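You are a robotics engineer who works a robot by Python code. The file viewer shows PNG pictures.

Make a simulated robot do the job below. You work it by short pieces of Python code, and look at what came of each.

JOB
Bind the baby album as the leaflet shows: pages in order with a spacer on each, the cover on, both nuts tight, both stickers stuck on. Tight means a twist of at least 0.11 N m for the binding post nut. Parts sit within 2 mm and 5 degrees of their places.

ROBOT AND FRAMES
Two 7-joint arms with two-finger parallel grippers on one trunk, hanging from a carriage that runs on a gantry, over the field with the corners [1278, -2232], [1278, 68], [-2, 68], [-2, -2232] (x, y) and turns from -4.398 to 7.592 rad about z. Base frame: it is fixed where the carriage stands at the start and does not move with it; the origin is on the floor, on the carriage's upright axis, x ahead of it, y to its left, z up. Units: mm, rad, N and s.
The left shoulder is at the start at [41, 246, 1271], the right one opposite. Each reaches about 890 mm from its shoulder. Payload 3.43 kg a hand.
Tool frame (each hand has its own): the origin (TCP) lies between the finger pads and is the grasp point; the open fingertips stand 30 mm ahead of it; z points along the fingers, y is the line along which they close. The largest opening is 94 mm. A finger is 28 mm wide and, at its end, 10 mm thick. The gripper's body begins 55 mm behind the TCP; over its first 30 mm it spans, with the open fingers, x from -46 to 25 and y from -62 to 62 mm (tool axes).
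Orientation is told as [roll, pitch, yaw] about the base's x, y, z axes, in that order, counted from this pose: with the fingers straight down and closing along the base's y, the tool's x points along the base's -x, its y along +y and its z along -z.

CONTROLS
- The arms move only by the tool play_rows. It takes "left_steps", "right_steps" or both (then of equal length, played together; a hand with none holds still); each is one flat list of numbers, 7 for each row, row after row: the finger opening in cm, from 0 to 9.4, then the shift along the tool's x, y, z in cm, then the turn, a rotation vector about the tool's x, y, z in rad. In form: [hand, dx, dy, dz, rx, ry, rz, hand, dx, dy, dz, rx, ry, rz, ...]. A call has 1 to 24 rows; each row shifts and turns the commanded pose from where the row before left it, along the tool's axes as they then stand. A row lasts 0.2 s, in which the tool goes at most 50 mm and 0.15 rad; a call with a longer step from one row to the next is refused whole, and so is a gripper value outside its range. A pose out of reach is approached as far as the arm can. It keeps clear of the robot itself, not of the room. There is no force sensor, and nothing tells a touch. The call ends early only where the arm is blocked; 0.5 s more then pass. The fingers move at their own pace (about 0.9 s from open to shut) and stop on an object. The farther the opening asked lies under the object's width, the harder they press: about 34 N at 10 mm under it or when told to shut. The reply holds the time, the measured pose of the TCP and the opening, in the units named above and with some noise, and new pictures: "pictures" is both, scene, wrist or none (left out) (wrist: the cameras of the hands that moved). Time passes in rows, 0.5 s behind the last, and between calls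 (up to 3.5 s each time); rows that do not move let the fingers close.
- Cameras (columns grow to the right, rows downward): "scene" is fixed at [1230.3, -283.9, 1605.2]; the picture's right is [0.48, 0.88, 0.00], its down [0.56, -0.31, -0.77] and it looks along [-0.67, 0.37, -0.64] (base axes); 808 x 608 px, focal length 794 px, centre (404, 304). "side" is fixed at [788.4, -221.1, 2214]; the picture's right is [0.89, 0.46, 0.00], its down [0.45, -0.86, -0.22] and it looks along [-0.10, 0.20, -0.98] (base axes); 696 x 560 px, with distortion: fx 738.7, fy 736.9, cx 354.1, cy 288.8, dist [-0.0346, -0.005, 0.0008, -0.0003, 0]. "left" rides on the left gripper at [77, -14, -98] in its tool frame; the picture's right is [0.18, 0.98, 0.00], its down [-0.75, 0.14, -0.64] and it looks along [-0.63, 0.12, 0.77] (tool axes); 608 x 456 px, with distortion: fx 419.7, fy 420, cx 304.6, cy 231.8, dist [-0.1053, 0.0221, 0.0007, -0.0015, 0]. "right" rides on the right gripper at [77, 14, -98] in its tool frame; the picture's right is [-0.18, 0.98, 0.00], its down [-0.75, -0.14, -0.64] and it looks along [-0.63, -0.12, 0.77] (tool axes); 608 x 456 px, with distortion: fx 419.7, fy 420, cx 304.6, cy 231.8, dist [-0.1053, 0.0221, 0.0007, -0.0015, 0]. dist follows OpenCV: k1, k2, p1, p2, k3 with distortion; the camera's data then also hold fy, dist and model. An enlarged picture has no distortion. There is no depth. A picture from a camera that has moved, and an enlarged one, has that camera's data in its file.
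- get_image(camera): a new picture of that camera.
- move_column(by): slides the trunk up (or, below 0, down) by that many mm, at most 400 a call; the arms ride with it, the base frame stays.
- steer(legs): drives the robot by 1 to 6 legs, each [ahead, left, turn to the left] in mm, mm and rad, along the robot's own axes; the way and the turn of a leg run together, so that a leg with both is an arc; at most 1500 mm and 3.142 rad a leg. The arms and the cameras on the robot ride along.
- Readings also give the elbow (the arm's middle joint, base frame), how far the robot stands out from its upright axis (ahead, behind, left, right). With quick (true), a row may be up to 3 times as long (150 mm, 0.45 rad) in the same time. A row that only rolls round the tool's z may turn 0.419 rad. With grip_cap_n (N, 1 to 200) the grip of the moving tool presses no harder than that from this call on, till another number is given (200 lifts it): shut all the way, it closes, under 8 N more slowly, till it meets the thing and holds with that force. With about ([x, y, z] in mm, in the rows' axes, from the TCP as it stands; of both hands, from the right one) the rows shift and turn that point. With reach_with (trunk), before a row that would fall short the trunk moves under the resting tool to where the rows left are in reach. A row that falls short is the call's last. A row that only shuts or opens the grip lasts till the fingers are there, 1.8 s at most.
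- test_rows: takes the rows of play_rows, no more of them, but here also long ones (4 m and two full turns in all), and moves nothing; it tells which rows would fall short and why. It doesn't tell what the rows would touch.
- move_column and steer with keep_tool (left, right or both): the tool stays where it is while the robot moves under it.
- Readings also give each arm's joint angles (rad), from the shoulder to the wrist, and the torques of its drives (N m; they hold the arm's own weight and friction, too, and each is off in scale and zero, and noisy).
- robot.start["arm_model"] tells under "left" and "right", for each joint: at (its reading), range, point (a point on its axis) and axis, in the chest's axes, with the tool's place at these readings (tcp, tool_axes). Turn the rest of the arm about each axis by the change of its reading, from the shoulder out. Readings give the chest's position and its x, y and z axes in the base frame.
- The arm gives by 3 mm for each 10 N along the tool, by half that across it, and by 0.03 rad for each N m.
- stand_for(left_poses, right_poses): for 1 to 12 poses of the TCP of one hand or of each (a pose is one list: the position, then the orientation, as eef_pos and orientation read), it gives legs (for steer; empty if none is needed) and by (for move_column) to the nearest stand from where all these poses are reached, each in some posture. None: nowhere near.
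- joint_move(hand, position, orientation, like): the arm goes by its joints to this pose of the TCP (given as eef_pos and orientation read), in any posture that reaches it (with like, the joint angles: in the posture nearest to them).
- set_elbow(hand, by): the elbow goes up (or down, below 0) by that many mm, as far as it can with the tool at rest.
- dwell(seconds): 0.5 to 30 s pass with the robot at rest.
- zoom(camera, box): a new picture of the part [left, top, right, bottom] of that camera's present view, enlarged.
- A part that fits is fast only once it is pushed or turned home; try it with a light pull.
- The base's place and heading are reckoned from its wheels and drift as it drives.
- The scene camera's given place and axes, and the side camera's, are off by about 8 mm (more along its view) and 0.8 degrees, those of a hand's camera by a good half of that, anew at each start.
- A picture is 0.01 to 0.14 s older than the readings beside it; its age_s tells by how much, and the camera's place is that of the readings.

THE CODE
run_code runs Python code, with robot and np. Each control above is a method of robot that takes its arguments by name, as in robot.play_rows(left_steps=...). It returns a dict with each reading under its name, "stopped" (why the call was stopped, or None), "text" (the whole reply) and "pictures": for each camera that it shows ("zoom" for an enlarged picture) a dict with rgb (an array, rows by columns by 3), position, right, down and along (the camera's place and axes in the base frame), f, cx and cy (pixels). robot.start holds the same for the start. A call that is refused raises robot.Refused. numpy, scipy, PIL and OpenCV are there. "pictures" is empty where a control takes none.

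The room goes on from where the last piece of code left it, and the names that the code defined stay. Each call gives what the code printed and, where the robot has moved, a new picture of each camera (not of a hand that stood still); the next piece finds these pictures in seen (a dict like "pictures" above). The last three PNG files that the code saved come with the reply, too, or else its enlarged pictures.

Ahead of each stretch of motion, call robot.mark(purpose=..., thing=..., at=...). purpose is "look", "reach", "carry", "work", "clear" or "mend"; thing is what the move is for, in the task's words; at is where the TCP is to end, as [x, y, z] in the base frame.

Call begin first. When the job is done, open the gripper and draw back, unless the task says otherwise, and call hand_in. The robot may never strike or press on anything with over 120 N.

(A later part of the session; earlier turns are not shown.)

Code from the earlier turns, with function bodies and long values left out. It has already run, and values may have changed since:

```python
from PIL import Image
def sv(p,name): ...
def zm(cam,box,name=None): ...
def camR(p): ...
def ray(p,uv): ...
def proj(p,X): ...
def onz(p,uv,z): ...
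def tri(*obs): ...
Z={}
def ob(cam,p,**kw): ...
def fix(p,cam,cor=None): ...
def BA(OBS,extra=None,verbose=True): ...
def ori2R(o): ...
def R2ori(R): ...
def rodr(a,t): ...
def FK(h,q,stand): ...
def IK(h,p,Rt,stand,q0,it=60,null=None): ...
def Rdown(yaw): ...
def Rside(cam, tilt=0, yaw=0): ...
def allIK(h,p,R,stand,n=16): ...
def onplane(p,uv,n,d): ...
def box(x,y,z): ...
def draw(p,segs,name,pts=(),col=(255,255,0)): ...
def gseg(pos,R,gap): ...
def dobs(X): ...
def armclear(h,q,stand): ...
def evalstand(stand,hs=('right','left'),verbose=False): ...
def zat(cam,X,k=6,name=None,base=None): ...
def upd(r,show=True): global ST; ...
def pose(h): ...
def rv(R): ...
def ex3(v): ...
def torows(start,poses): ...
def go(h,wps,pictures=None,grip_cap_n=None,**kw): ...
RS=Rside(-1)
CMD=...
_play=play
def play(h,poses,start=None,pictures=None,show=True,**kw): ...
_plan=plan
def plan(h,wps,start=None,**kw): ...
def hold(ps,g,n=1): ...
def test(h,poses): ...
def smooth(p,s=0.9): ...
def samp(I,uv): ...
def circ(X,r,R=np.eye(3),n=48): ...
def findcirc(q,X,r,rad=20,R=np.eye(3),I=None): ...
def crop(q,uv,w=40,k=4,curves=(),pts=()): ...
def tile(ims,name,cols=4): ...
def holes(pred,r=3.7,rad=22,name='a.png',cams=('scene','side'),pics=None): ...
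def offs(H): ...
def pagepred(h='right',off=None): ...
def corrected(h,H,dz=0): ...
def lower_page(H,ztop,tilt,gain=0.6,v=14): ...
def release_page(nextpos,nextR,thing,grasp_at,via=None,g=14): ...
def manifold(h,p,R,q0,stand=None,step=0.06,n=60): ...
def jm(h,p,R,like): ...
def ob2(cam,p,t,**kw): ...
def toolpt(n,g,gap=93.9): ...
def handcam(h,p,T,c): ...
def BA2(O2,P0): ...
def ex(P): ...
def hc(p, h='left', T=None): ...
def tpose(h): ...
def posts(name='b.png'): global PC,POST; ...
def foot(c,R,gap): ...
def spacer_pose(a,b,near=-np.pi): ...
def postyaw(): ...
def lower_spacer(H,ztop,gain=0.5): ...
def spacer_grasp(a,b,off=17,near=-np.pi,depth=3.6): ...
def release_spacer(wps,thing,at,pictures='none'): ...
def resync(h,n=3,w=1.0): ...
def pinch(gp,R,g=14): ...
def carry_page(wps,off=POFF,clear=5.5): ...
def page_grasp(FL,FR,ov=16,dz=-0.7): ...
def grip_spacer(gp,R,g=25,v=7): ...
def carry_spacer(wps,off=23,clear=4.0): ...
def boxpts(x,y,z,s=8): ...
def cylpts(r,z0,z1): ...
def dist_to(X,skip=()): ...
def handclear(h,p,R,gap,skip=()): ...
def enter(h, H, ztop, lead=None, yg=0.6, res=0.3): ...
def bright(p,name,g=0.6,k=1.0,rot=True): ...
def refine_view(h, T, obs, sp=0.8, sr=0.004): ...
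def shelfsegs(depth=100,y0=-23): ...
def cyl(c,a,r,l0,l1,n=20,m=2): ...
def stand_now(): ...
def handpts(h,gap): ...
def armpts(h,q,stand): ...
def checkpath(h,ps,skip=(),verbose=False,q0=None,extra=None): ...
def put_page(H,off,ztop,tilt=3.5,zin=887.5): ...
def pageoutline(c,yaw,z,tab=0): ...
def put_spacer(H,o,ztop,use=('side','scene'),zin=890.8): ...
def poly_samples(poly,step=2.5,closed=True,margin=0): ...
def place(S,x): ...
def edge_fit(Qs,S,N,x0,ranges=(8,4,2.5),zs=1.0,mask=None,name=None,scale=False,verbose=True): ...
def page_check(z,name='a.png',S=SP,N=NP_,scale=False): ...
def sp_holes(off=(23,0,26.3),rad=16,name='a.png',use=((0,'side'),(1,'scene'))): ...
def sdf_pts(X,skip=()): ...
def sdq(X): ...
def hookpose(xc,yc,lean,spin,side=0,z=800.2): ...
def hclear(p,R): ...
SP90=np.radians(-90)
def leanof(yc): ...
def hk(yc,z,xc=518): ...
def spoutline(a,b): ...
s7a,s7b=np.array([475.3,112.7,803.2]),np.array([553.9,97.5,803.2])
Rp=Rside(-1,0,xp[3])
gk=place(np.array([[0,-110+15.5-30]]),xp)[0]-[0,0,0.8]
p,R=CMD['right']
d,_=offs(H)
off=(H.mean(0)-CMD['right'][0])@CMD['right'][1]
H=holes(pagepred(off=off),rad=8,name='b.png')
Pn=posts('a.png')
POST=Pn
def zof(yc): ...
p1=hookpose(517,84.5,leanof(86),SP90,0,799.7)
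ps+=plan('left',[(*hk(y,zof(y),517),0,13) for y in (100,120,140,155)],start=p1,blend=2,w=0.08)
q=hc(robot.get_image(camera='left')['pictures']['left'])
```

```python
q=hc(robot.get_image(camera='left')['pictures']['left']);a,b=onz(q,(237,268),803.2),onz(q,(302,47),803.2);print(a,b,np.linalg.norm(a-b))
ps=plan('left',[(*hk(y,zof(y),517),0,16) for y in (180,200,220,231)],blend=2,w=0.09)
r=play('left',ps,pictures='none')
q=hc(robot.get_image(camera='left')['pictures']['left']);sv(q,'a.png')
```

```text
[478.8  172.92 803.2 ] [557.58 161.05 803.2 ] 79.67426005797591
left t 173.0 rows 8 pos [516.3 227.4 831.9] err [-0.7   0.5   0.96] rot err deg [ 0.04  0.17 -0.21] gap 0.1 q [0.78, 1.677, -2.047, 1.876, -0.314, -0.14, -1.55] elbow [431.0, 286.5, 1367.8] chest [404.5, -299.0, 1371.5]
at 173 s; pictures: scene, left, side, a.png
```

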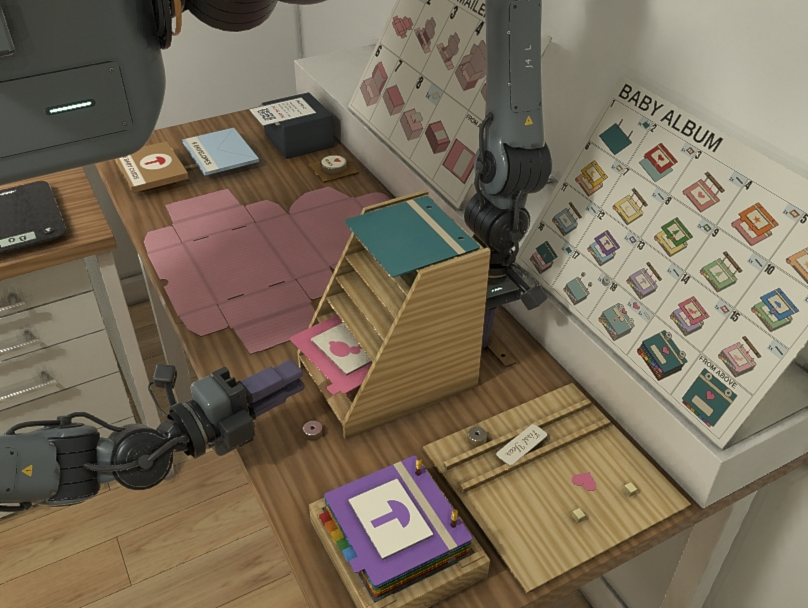

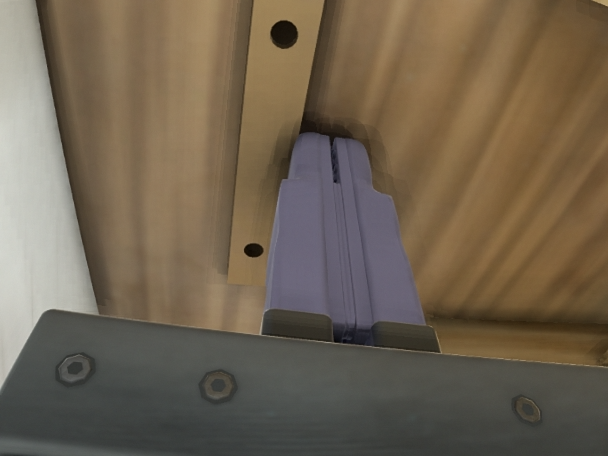

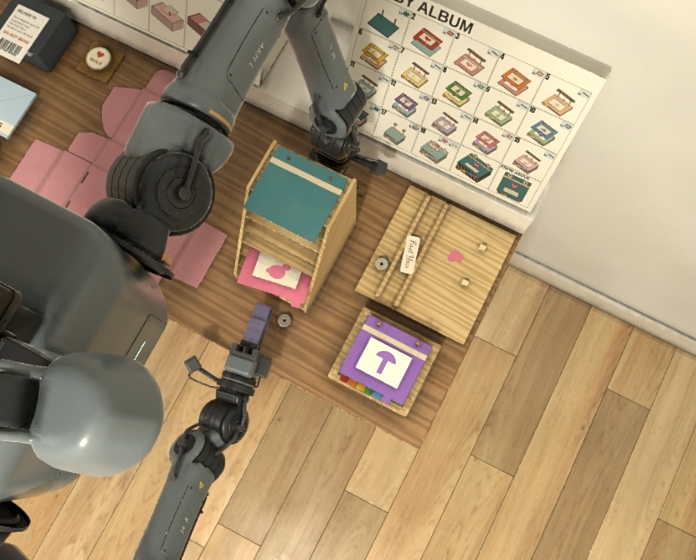

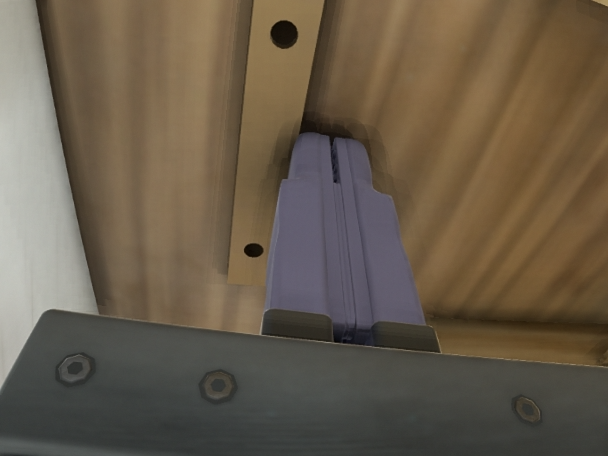

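```python
q=hc(robot.get_image(camera='left')['pictures']['left']);a,b=onz(q,(254,250.5),803.2),onz(q,(284.5,35),803.2);print(a,b,np.linalg.norm(a-b))
g7,R7=spacer_grasp(a,b,off=17,depth=3.6);print(g7,handclear('left',g7,R7,28))
robot.mark(purpose='reach',thing='spacer',at=[float(v) for v in g7.round()])
p,R=CMD['left']
ps=[(p+[0,-0.7,4],R,0),(p+[1,-0.5,10],R,28)]+[(a_,b_,28) for a_,b_,c_ in plan('left',[(g7+[0,0,12],R7,28)],start=(p+[1,-0.5,10],R),v=8,w=0.04,ease=False,n=4)]
r=play('left',ps,pictures='none')
Z['l4']=zm('left',[150,0,470,300]);draw(hc(Z['l4']),foot(g7,R7,28),'b.png',[a,b])
if r['left_finger_gap']>26:
    r=grip_spacer(g7,R7,g=28)
    load=boxpts((-77,43),(-9,9),(26,30))
    wps=[(CMD['left'][0]+[3,3,25],None,0,16),((660,246,900),Rdown(-np.pi),0),((735,170,938),Rdown(-np.pi),0)]
    RJ=Rdown(-np.pi+postyaw());t=np.array([POST[1][0],POST[1][1]-0.5,925.4])-RJ[:,0]*23
    ps=plan('left',wps+[(t+[0,40,16],RJ,0),(t+[0,4,9],RJ,0,25),(t,RJ,0,10)],v=40,blend=15);checkpath('left',[(a_,b_,17) for a_,b_,c_ in ps],extra=load,skip=('table',))
```

```text
[479.36 244.62 803.2 ] [559.02 244.61 803.2 ] 79.65807706694605
[536.19 244.61 829.6 ] {'tips': (0.1, 'table'), 'fingers': (32.1, 'table'), 'body': (19.4, 'ledge'), 'flange': (41.7, 'wallR7'), 'camera': (46.0, 'ledge'), 'bracket': (64.6, 'wallR7')}
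left t 174.7 rows 6 pos [535.3 244.8 842.8] err [-0.89  0.19  1.2 ] rot err deg [-0.23 -0.17 -0.14] gap 28.5 q [0.798, 1.693, -1.99, 1.883, -0.386, -0.199, -1.541] elbow [427.6, 287.0, 1372.7] chest [404.4, -299.0, 1371.5]
left t 176.5 rows 5 pos [535.2 245.6 831.2] err [-0.99  0.99  1.6 ] rot err deg [-0.17  0.29 -0.08] gap 16.8 q [0.785, 1.655, -2.0, 1.848, -0.372, -0.197, -1.529] elbow [437.0, 286.4, 1364.1] chest [404.4, -299.0, 1371.5]
margin 0.2 q end [ 1.12  1.04 -1.59  1.92 -1.25 -0.35 -0.74] {'tips': (46.1, 'ledge', 2), 'fingers': (41.1, 'ledge', 2), 'body': (18.0, 'wallR6', 3), 'flange': (27.0, 'wallR9', 3), 'camera': (48.0, 'ledge', 0), 'bracket': (64.9, 'wallR7', 0), 'j6': (25.9, 'wallR12', 0), 'j5': (43.6, 'cover', 0), 'fore': (72.6, 'cover', 0), 'elbow': (151.1, 'wall', 1), 'load': (35.2, 'wallR3', 6)}
at 177 s; pictures: scene, left, side, b.png
```

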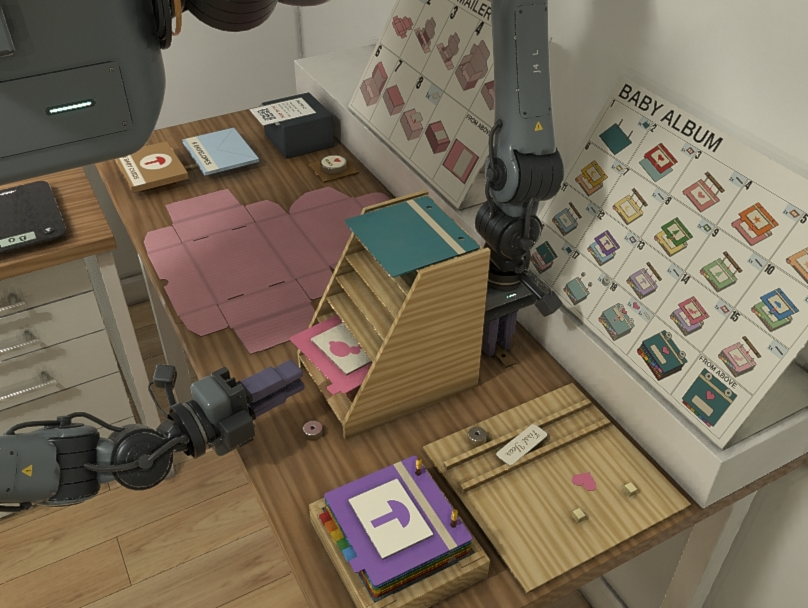

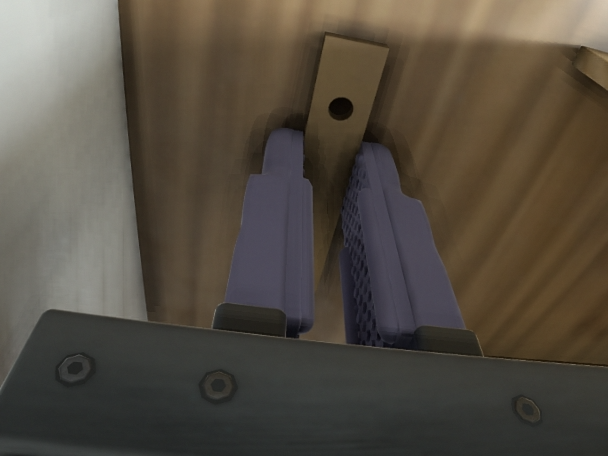

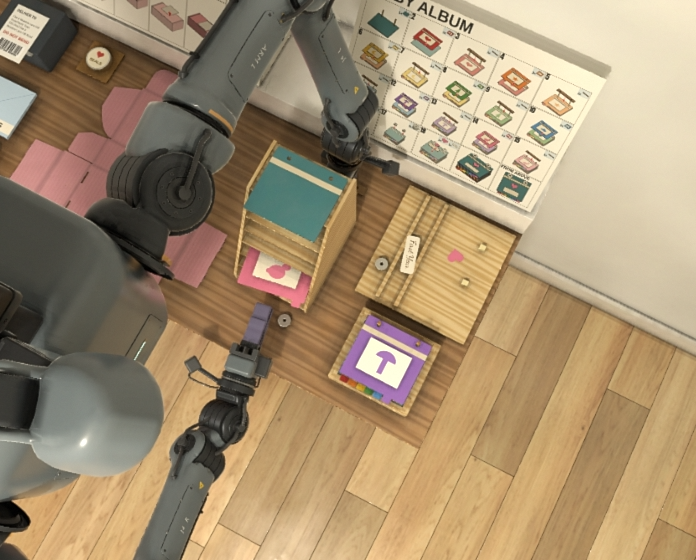

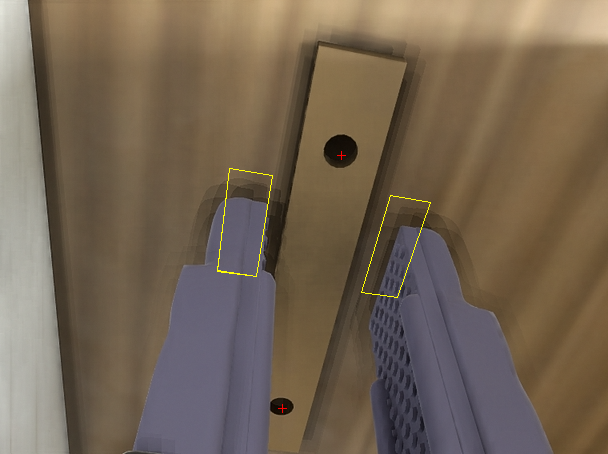

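```python
robot.mark(purpose='carry',thing='spacer',at=[784,5,897])
ps=[(a_+[-1.2*min(1,i/10),0,0],b_,c_) for i,(a_,b_,c_) in enumerate(ps)]
r=play('left',ps,pictures='none')
o=np.array([24.2,0,26.3]);H=sp_holes(off=o);offs(H);zm('left',[220,20,440,200],'c.png')
```

```text
left t 180.0 rows 16 pos [783.1   6.7 925.5] err [-0.55  1.92  0.1 ] rot err deg [-0.06  0.17  0.15] gap 16.8 q [1.157, 1.04, -1.651, 1.923, -1.222, -0.34, -0.738] elbow [624.9, 225.4, 1292.3] chest [403.3, -299.3, 1373.0]
  holes [726.39   6.94 898.98] [806.39   6.7  898.98] vs robot [-1.11  1.08 -0.22] yaw vs robot -0.08 res [-0.32  0.39  0.29 -0.11] [np.float64(6.9), np.float64(6.4)]
  to posts [ 1.6  -1.47 -8.15] yaw deg -0.06 dz between holes 0.0 dist 80.0
at 180 s; pictures: scene, left, side, a.png, c.png
```

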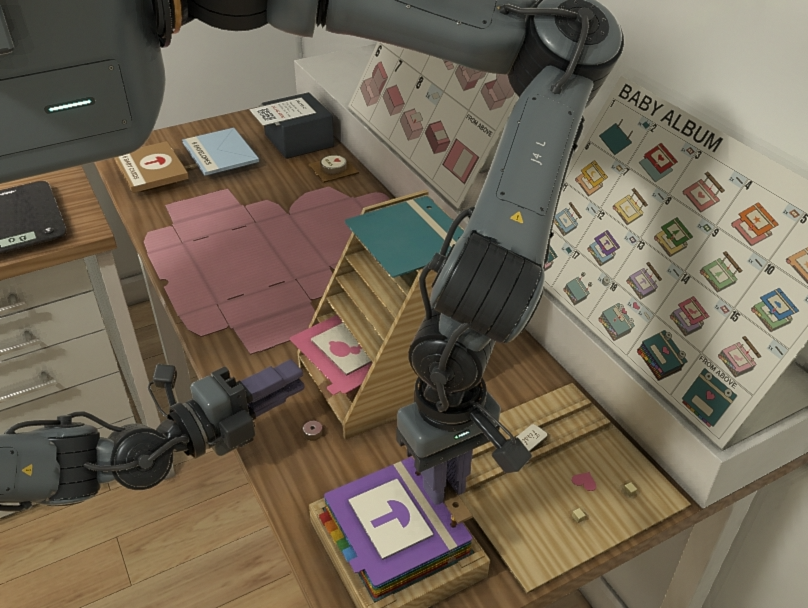

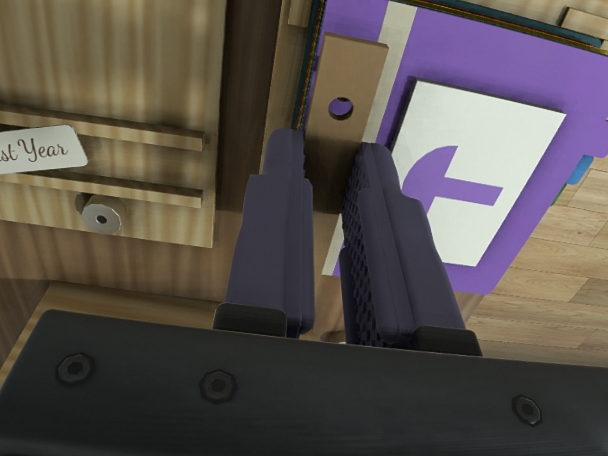

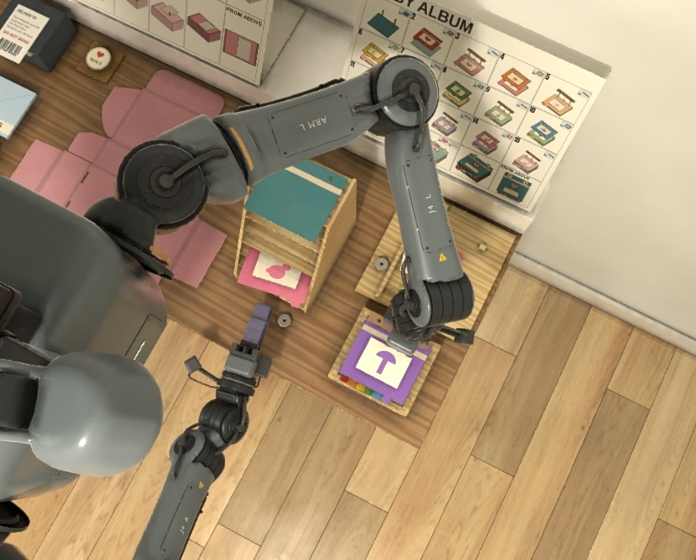

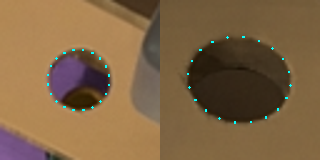

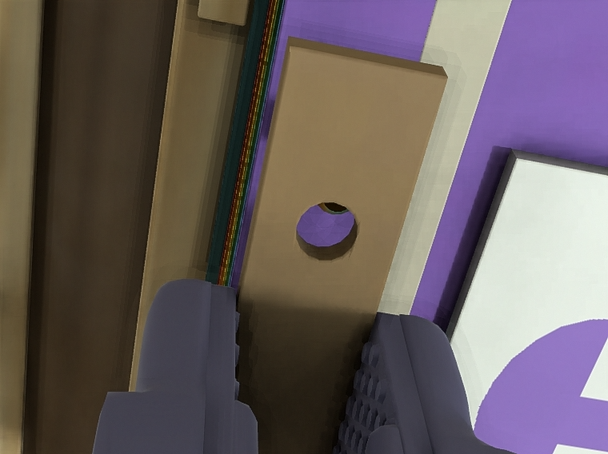

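```python
H=put_spacer(H,o,870.7)
if H[:,2].mean()<873:
    p,R=CMD['left']
    robot.mark(purpose='clear',thing='spacer',at=[745,105,950])
    ps=[(p,R,24)]*3+plan('left',[(p+[0,0,32],R,24,18),((770,45,945),R,24),((745,105,950),R,24)],v=34,blend=15)
    ps=[(a_,b_,24) for a_,b_,c_ in ps]
    r=play('left',ps,pictures='none')
    Pn=posts('a.png');POST=Pn;PC=POST.mean(0)
    zat('scene',PC-[0,20,25],5,'c.png')
```

```text
to posts [ 1.6  -1.47 -8.15] yaw deg -0.06 dz between holes 0.0 dist 80.0
left t 181.5 rows 6 pos [784.    2.3 917. ] err [-0.96 -1.26 -0.22] rot err deg [0.   0.06 0.13] gap 16.8 q [1.143, 1.025, -1.656, 1.902, -1.204, -0.349, -0.749] elbow [629.4, 221.6, 1285.4] chest [403.4, -299.2, 1372.9]
  holes [728.3    4.39 891.  ] [808.3    4.09 891.  ] vs robot [-0.35  1.27  0.17] yaw vs robot -0.06 res [-0.39  0.23  0.27  0.01] [np.float64(7.6), np.float64(7.5)]
  to posts [-0.32  1.11 -0.17] yaw deg -0.02 dz between holes 0.0 dist 80.0
left t 182.8 rows 4 pos [783.6   4.4 897.3] err [-1.2   0.29  0.37] rot err deg [-0.11  0.06  0.13] gap 16.8 q [1.108, 1.007, -1.669, 1.857, -1.157, -0.365, -0.785] elbow [627.3, 214.2, 1277.5] chest [403.5, -299.2, 1372.8]
  holes [727.19   6.04 869.52] [807.18   5.08 869.52] vs robot [-1.19  1.31 -1.31] yaw vs robot -0.54 res [-2.18  2.55  1.92 -0.69] [np.float64(4.9), np.float64(5.4)]
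  to posts [ 0.8  -0.21 21.3 ] yaw deg 0.45 dz between holes 0.0 dist 80.0
left t 185.9 rows 11 pos [744.4 103.1 951.4] err [-0.6 -1.9  1.4] rot err deg [-0.11  0.17  0.13] gap 24.0 q [1.14, 1.347, -1.611, 2.005, -1.183, -0.271, -0.965] elbow [541.8, 272.0, 1326.8] chest [403.4, -299.4, 1373.0]
  post [727.93   4.72 891.11] [0.1, 0.1] moved [-0.18 -0.79  0.15]
  post [807.62   4.65 890.61] [0.0, 0.0] moved [-0.23 -0.54 -0.08]
at 186 s; pictures: scene, left, side, b.png, a.png, c.png
```

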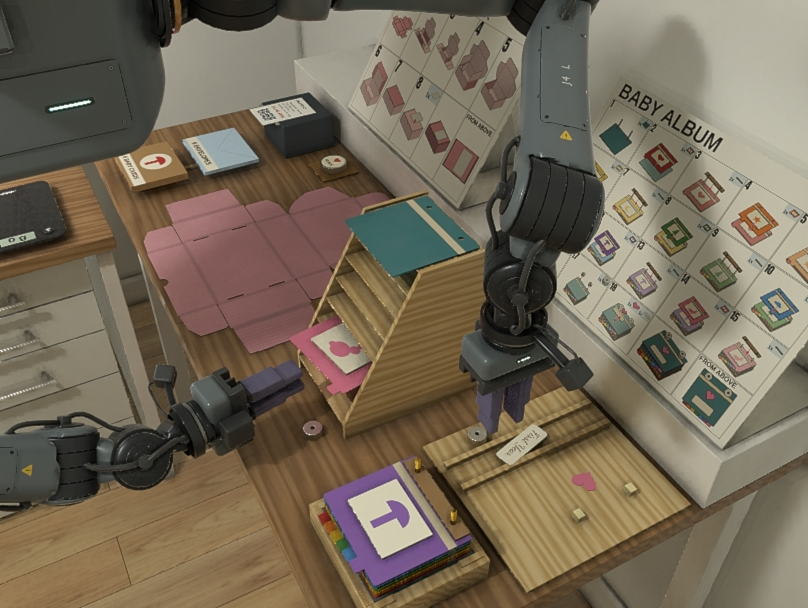

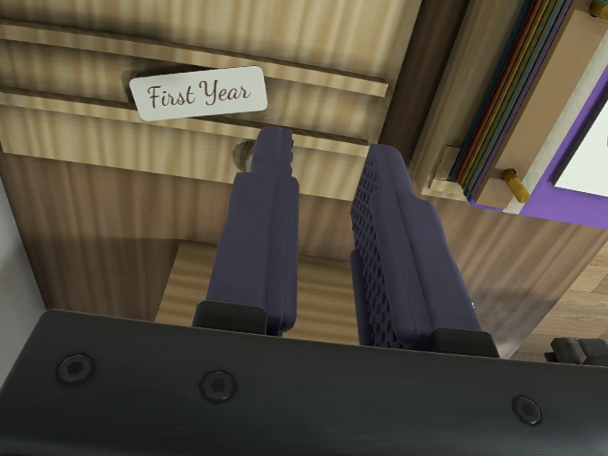

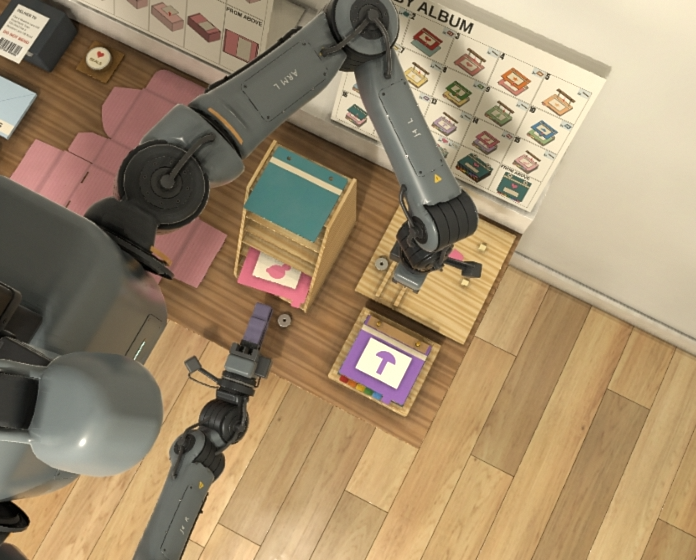

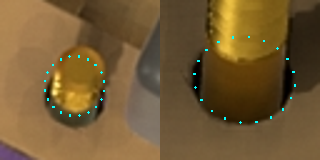

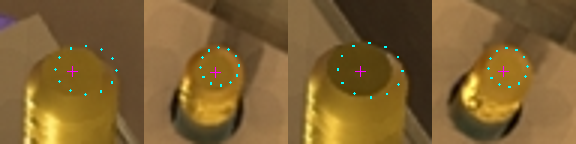

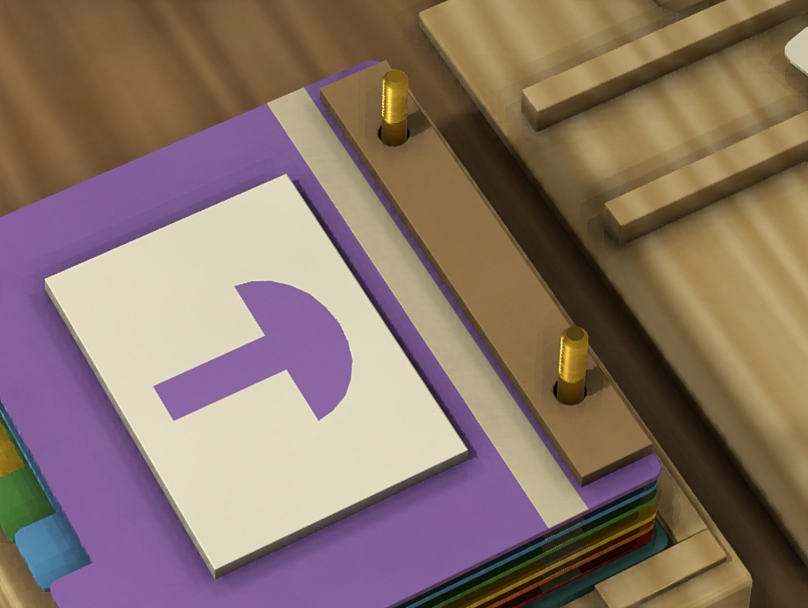

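```python
CUR='pink page'
r=pinch(gk+[0.3,0.3,0.5],Rp)
zat('scene',gk+[0,20,0],6,'c.png')
if r['right_finger_gap']<2:
    off=np.array([0.5,0,125.0])
    r=carry_page([(gk+[-0.7,-18,2.3],Rp,0,22),(gk+[-1,-112,4],Rp,0,34),((630,-150,918),RS,0)],off=off,clear=5)
    H=holes(pagepred(off=off),rad=30);offs(H);off=(H.mean(0)-CMD['right'][0])@CMD['right'][1];print(off)
```

```text
right t 187.7 rows 5 pos [527.5 -49.8 886.7] err [-0.98  0.55  1.26] rot err deg [ 0.42  0.01 -0.04] gap 0.4 q [0.539, 0.058, -2.08, 1.314, 0.394, 0.384, 2.192] elbow [602.4, -537.4, 1073.0] chest [403.4, -299.3, 1373.0]
right t 190.8 rows 13 pos [ 766.9 -120.2  897.2] err [-1.26  0.12 -0.16] rot err deg [-0.05 -0.11 -0.12] gap 0.4 q [0.735, 0.169, -1.899, 1.121, 0.389, 0.59, 2.47] elbow [661.1, -575.7, 1114.9] chest [403.3, -299.3, 1373.5]
  hole [727.83   4.27 898.19] [0.0, 0.0] [np.float64(6.6), np.float64(9.7)]
  hole [807.7    4.05 898.6 ] [0.1, 0.1] [np.float64(7.4), np.float64(9.9)]
  to posts [ 0.01  0.52 -7.54] yaw deg 0.11 dz between holes 0.41 dist 79.86
[  0.51   1.04 124.48]
at 191 s; pictures: scene, right, side, c.png, a.png
```

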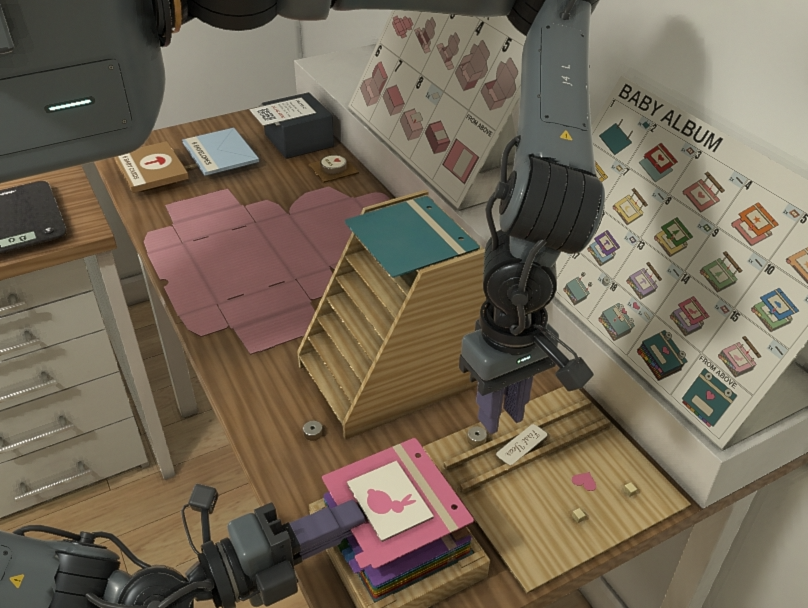

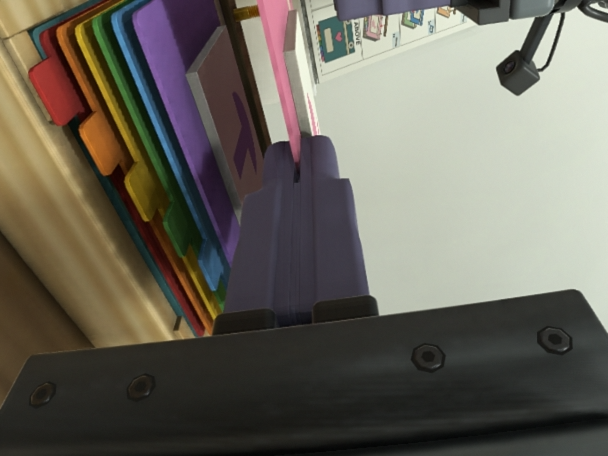

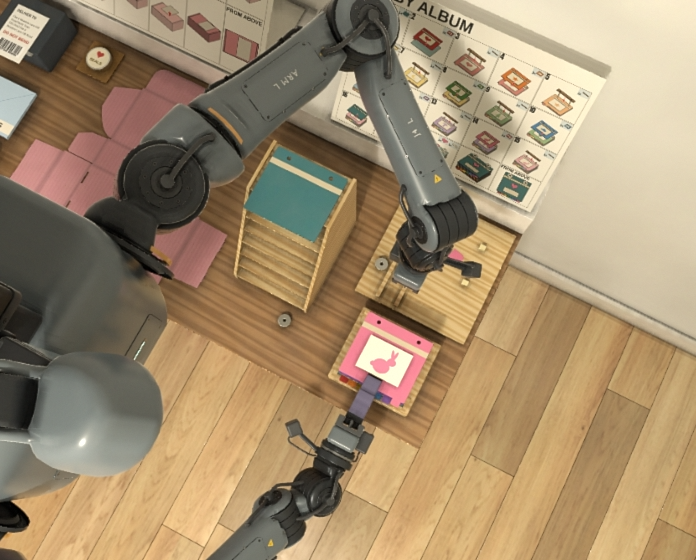

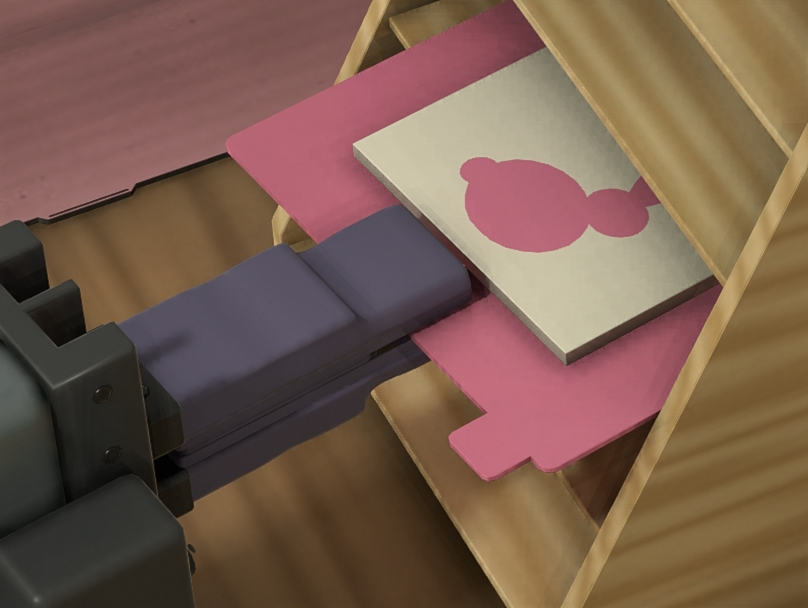

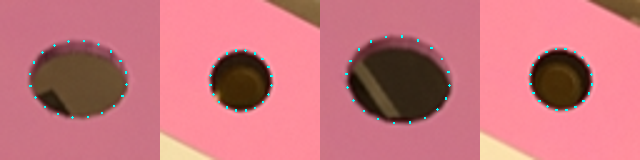

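```python
H=put_page(H,off,874.8)
A=zat('scene',(530,-25,820),6);B=zat('side',(510,-25,820),6)
seg=[(np.array([438,-24.5,z]),np.array([586,-24.5,z])) for z in (822.3,825.3)]
draw(fix(A,'scene'),seg,'b.png');draw(fix(B,'side'),seg,'c.png')
```

```text
to posts [ 0.01  0.52 -7.54] yaw deg 0.11 dz between holes 0.41 dist 79.86
right t 192.0 rows 5 pos [ 766.4 -120.4  887.3] err [-1.91 -0.45  0.84] rot err deg [-0.05 -0.11 -0.3 ] gap 0.4 q [0.712, 0.15, -1.89, 1.068, 0.389, 0.621, 2.466] elbow [655.6, -567.5, 1109.9] chest [403.4, -299.3, 1373.5]
  hole [727.52   3.84 886.92] [0.0, 0.0] [np.float64(5.9), np.float64(7.8)]
  hole [807.35   3.62 887.21] [0.0, 0.0] [np.float64(6.2), np.float64(8.1)]
  to posts [0.34 0.96 3.79] yaw deg 0.1 dz between holes 0.29 dist 79.82
right t 192.8 rows 3 pos [ 768.5 -120.   883.1] err [-0.01 -0.82  1.35] rot err deg [ 0.48  0.06 -0.18] gap 0.4 q [0.738, 0.155, -1.904, 1.093, 0.353, 0.574, 2.463] elbow [661.9, -571.3, 1115.9] chest [403.3, -299.5, 1373.5]
  hole [728.72   4.2  878.38] [0.0, 0.0] [np.float64(6.6), np.float64(6.2)]
  hole [808.55   4.24 878.32] [0.0, 0.0] [np.float64(6.5), np.float64(6.5)]
  to posts [-0.86  0.46 12.51] yaw deg -0.08 dz between holes -0.06 dist 79.83
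at 193 s; pictures: scene, right, side, a.png, b.png, c.png
```

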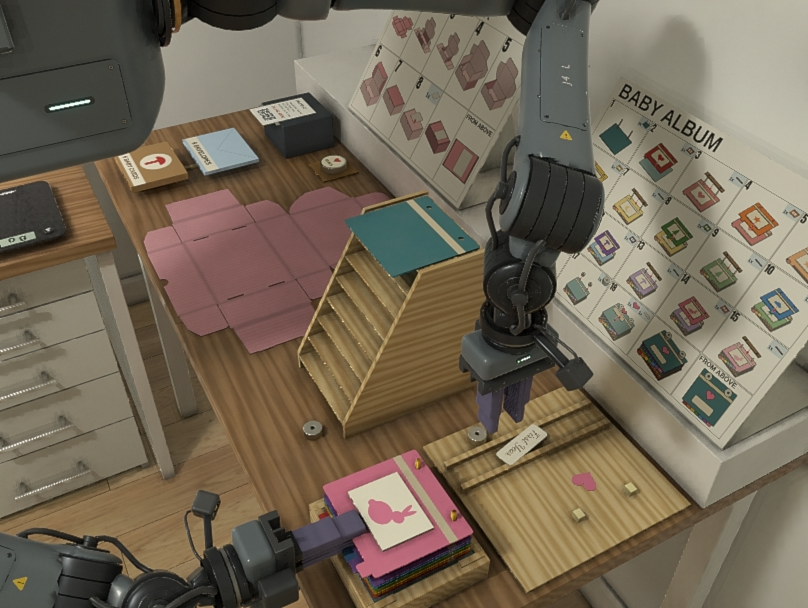

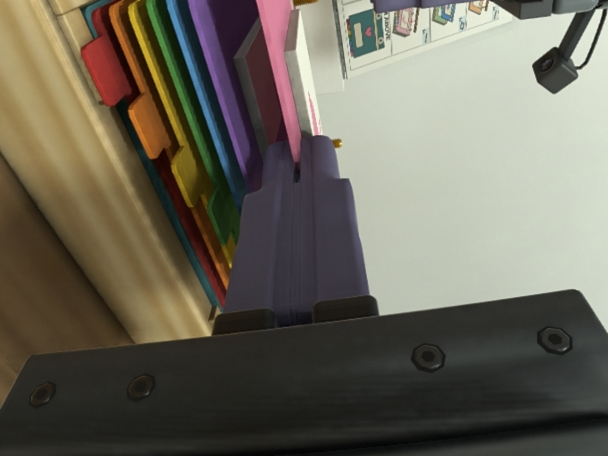

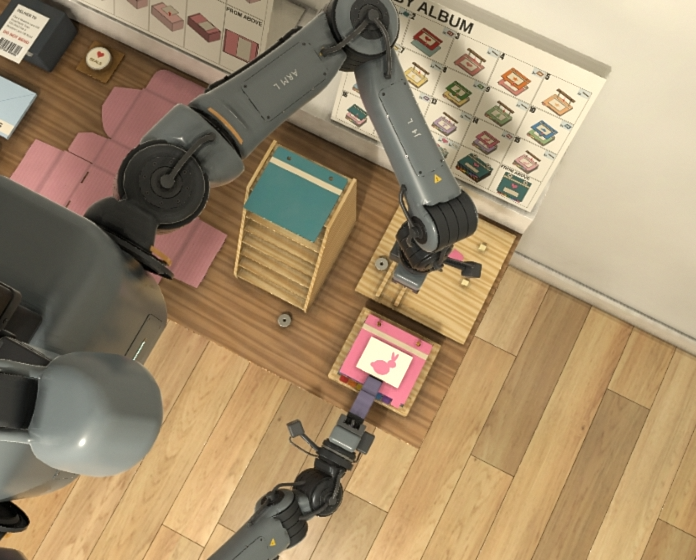

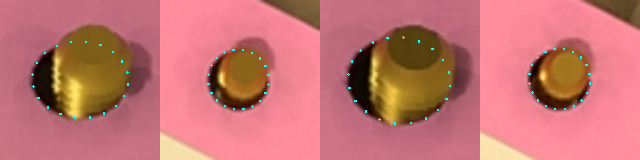

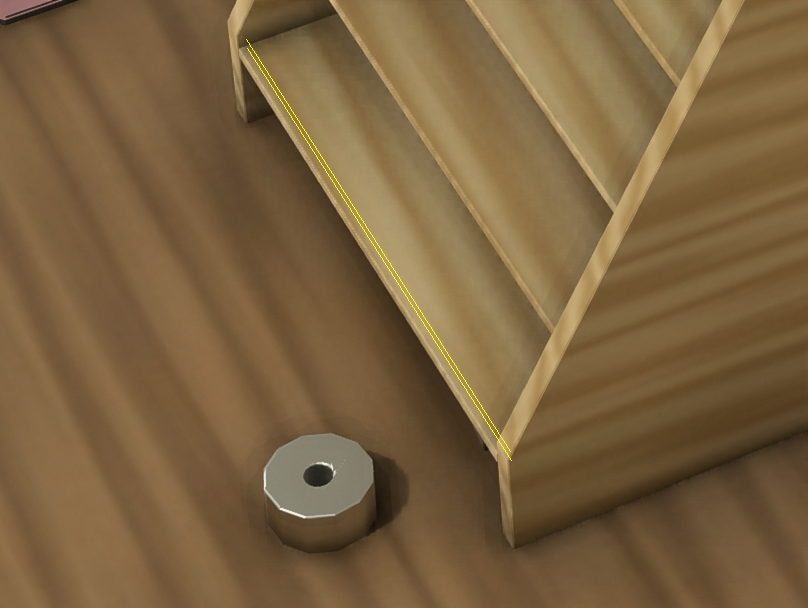

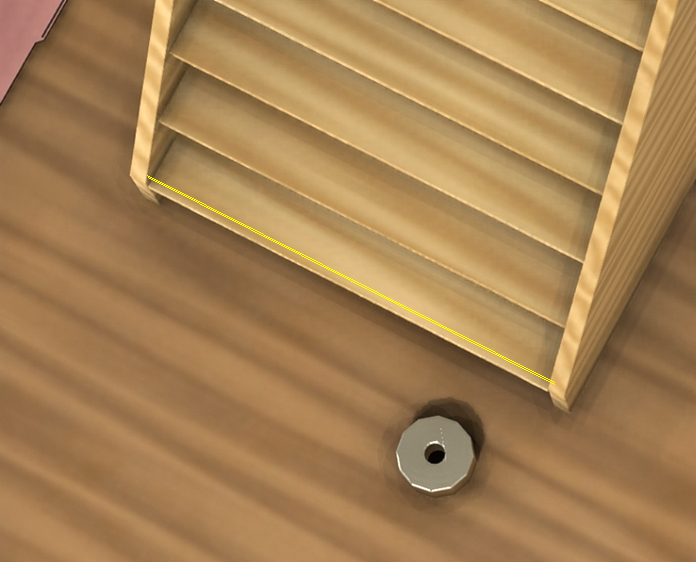

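```python
import inspect
release_page(None,None,None,None)
Pn=posts(); POST=Pn; PC=POST.mean(0)
x=page_check(871.6)
print(x, POST, CMD['right'][0])
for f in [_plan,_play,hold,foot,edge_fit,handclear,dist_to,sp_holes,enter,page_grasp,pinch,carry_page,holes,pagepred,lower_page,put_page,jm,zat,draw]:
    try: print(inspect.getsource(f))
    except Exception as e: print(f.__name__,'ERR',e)
```

```text
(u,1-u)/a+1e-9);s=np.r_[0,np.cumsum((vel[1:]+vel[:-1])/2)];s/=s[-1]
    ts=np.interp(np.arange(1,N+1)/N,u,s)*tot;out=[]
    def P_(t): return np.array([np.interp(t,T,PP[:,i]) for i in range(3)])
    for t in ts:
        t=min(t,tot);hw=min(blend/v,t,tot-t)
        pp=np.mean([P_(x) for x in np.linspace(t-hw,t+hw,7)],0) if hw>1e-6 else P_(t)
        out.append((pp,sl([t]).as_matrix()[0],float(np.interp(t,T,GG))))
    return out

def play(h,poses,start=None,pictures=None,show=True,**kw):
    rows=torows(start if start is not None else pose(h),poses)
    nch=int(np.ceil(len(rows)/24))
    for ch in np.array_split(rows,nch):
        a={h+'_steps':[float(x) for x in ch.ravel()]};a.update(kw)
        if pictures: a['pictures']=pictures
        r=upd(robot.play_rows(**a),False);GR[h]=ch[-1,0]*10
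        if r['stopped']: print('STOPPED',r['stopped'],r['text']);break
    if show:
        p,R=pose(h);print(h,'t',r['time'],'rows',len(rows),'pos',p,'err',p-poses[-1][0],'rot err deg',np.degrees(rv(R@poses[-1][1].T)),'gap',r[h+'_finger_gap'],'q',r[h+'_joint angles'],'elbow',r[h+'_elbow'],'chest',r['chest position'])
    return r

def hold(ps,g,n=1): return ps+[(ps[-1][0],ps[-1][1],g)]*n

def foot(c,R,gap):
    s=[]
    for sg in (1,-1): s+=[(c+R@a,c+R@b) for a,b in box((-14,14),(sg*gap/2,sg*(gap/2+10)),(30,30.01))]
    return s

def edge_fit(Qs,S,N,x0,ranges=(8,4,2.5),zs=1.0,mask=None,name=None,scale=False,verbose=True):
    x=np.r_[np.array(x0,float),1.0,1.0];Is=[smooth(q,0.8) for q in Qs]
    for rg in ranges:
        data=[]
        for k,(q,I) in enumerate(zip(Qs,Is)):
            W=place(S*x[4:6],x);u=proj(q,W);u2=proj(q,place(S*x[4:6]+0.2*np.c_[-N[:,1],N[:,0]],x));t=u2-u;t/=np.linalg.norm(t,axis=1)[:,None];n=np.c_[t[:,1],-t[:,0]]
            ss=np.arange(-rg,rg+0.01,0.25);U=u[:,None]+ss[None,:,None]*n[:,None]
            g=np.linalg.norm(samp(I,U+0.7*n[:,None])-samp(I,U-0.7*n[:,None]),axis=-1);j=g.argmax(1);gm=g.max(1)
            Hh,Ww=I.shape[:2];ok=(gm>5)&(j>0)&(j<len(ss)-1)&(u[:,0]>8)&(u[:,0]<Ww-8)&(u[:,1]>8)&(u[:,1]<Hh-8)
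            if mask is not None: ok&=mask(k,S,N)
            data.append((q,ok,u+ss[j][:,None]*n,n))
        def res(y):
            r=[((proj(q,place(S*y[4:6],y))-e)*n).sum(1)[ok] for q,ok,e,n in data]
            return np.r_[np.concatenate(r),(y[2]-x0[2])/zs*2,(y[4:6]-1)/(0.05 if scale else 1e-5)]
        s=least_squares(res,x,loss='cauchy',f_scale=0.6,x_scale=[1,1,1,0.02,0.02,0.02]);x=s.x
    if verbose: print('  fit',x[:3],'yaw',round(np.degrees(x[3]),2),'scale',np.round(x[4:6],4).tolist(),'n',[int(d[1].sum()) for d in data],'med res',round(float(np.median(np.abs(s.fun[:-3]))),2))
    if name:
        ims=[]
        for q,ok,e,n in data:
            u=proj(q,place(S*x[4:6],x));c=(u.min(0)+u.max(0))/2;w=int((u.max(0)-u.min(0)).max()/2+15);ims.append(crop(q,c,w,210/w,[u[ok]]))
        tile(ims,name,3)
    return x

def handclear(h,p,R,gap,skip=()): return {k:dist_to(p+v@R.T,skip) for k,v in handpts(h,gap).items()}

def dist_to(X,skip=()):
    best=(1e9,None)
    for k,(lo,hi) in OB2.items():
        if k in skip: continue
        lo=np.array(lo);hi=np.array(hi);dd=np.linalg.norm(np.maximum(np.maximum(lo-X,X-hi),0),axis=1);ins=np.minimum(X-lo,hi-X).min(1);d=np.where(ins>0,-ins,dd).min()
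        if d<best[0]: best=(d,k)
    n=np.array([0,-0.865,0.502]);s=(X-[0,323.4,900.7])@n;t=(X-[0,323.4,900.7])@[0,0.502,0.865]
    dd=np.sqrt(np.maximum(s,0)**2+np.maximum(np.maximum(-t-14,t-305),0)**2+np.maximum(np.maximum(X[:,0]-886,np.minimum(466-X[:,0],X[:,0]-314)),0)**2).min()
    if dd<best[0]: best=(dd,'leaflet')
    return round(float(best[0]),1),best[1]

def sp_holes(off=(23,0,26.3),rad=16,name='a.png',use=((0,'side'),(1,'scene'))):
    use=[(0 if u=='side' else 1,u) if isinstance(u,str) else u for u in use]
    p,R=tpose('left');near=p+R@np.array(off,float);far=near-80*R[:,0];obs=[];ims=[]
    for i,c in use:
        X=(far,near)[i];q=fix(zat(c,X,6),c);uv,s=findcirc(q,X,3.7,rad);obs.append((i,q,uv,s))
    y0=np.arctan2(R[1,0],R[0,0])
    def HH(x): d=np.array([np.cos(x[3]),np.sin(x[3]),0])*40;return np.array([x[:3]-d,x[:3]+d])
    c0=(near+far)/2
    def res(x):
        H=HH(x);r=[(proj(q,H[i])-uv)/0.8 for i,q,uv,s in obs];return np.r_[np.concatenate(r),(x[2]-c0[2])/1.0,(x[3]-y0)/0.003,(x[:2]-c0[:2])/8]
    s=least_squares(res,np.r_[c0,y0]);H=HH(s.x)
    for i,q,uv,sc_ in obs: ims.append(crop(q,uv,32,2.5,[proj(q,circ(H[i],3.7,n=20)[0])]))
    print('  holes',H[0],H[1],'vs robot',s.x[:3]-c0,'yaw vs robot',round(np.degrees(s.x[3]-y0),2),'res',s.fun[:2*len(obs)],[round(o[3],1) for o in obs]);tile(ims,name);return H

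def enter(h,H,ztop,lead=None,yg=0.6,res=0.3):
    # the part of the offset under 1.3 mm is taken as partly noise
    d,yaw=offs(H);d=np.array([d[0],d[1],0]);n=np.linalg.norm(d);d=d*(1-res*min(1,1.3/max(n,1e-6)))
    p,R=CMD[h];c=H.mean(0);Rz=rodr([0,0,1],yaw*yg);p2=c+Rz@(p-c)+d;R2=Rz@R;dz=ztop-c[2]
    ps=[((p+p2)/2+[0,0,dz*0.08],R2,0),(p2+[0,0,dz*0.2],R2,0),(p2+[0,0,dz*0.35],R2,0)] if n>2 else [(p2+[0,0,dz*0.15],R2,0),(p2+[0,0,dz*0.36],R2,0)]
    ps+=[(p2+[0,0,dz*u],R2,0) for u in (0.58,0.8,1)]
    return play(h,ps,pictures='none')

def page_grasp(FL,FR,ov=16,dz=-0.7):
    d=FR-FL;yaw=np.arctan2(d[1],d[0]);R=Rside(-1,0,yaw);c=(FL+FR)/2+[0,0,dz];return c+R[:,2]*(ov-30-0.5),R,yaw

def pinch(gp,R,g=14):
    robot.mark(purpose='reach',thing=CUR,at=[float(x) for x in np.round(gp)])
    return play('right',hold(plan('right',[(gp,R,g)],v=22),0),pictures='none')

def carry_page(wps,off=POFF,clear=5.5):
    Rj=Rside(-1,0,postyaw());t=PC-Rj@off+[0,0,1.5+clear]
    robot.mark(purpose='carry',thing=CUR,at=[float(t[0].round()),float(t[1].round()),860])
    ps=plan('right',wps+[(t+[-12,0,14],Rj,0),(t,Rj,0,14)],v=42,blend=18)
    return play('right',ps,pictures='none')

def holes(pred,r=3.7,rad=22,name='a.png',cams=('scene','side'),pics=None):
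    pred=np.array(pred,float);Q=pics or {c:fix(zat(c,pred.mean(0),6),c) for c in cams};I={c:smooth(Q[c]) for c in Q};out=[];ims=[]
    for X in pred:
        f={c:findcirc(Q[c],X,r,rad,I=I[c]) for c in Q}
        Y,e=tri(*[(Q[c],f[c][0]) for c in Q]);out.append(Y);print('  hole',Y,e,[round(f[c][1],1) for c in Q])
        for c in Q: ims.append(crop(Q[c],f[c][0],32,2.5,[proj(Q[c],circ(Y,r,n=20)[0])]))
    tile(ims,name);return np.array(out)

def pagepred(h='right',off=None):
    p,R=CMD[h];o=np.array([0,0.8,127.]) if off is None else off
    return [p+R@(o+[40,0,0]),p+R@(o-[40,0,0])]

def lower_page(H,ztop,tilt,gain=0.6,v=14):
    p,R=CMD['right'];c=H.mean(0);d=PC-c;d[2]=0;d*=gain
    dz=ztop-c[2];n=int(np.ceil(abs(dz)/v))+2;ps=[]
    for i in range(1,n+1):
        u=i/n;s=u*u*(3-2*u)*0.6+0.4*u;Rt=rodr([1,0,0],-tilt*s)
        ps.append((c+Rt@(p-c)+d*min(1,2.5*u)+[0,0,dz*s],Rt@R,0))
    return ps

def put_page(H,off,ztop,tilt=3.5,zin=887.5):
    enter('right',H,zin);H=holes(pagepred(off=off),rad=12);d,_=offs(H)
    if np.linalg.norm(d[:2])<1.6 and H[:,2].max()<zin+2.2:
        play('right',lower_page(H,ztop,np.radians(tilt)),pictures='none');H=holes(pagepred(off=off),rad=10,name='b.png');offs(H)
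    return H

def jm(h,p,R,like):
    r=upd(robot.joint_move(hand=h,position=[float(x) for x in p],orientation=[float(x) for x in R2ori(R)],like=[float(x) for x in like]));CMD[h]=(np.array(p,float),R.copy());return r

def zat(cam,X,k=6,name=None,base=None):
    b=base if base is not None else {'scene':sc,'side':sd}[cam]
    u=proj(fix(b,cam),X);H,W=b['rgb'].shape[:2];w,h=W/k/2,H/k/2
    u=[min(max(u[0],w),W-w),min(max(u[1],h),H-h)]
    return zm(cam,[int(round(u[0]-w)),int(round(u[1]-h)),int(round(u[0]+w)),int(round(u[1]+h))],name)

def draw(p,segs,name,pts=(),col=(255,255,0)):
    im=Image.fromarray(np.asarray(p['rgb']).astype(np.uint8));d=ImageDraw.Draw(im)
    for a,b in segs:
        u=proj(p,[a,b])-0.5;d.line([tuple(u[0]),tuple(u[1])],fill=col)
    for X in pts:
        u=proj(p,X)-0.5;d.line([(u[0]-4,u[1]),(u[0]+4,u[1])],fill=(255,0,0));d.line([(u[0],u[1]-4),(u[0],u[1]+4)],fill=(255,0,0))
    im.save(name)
at 195 s; pictures: scene, right, side, b.png, a.png
```

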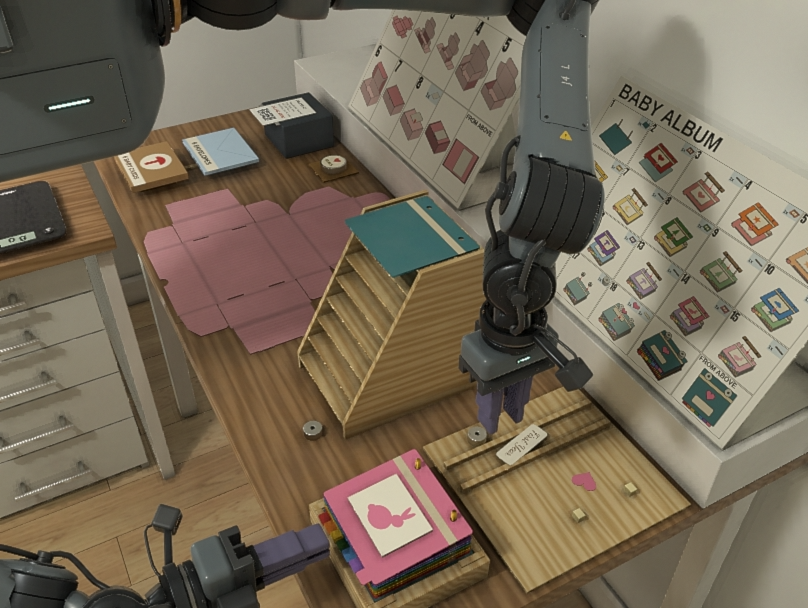

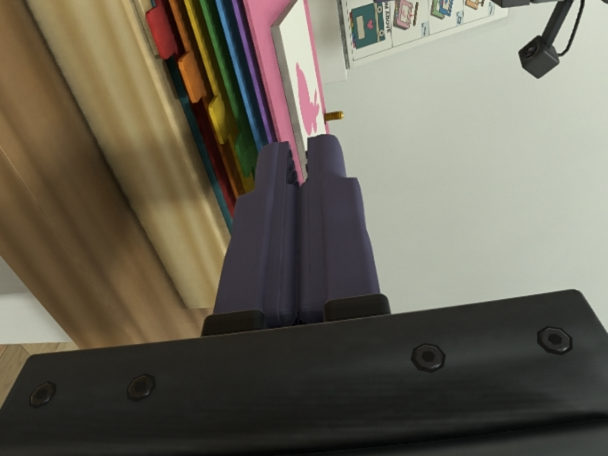

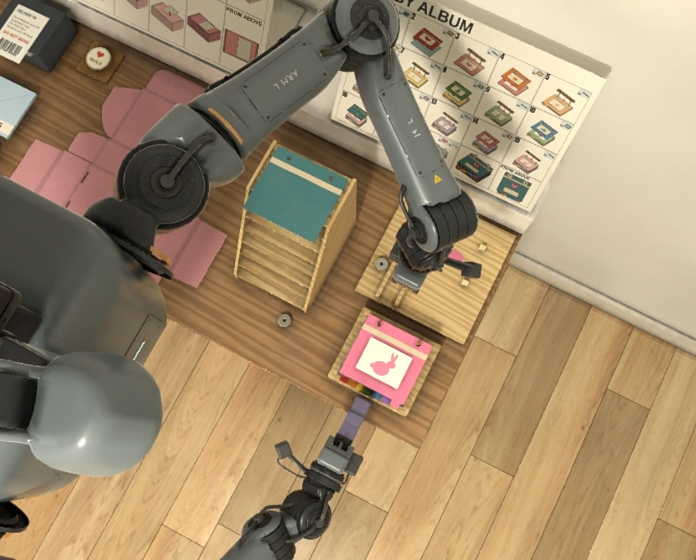

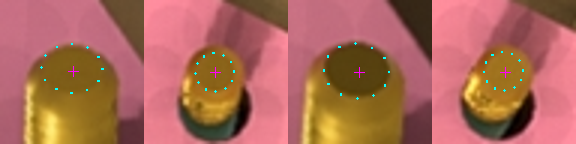

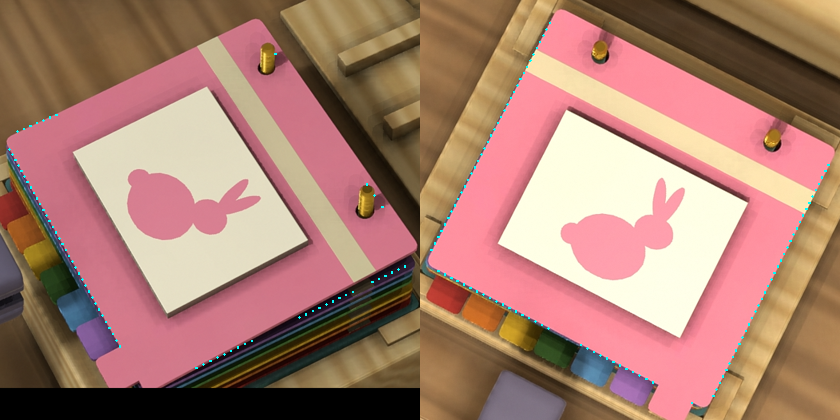

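```python
print(x, POST, CMD['right'][0])
q1=fix(zat('scene',PC+[0,-10,-15],6,'a.png'),'scene')
q2=fix(zat('side',PC+[0,-40,-15],6,'b.png'),'side')
r=robot.zoom(camera='right',box=[120,0,380,220]); Image.fromarray(np.asarray(r['pictures']['zoom']['rgb']).astype(np.uint8)).save('c.png')
```

```text
[768.59   3.87 870.55  -0.     1.     1.  ] [[727.94   4.82 890.82]
 [807.8    4.68 890.74]] [ 768.51 -161.18  883.75]
at 195 s; pictures: a.png, b.png, c.png
```

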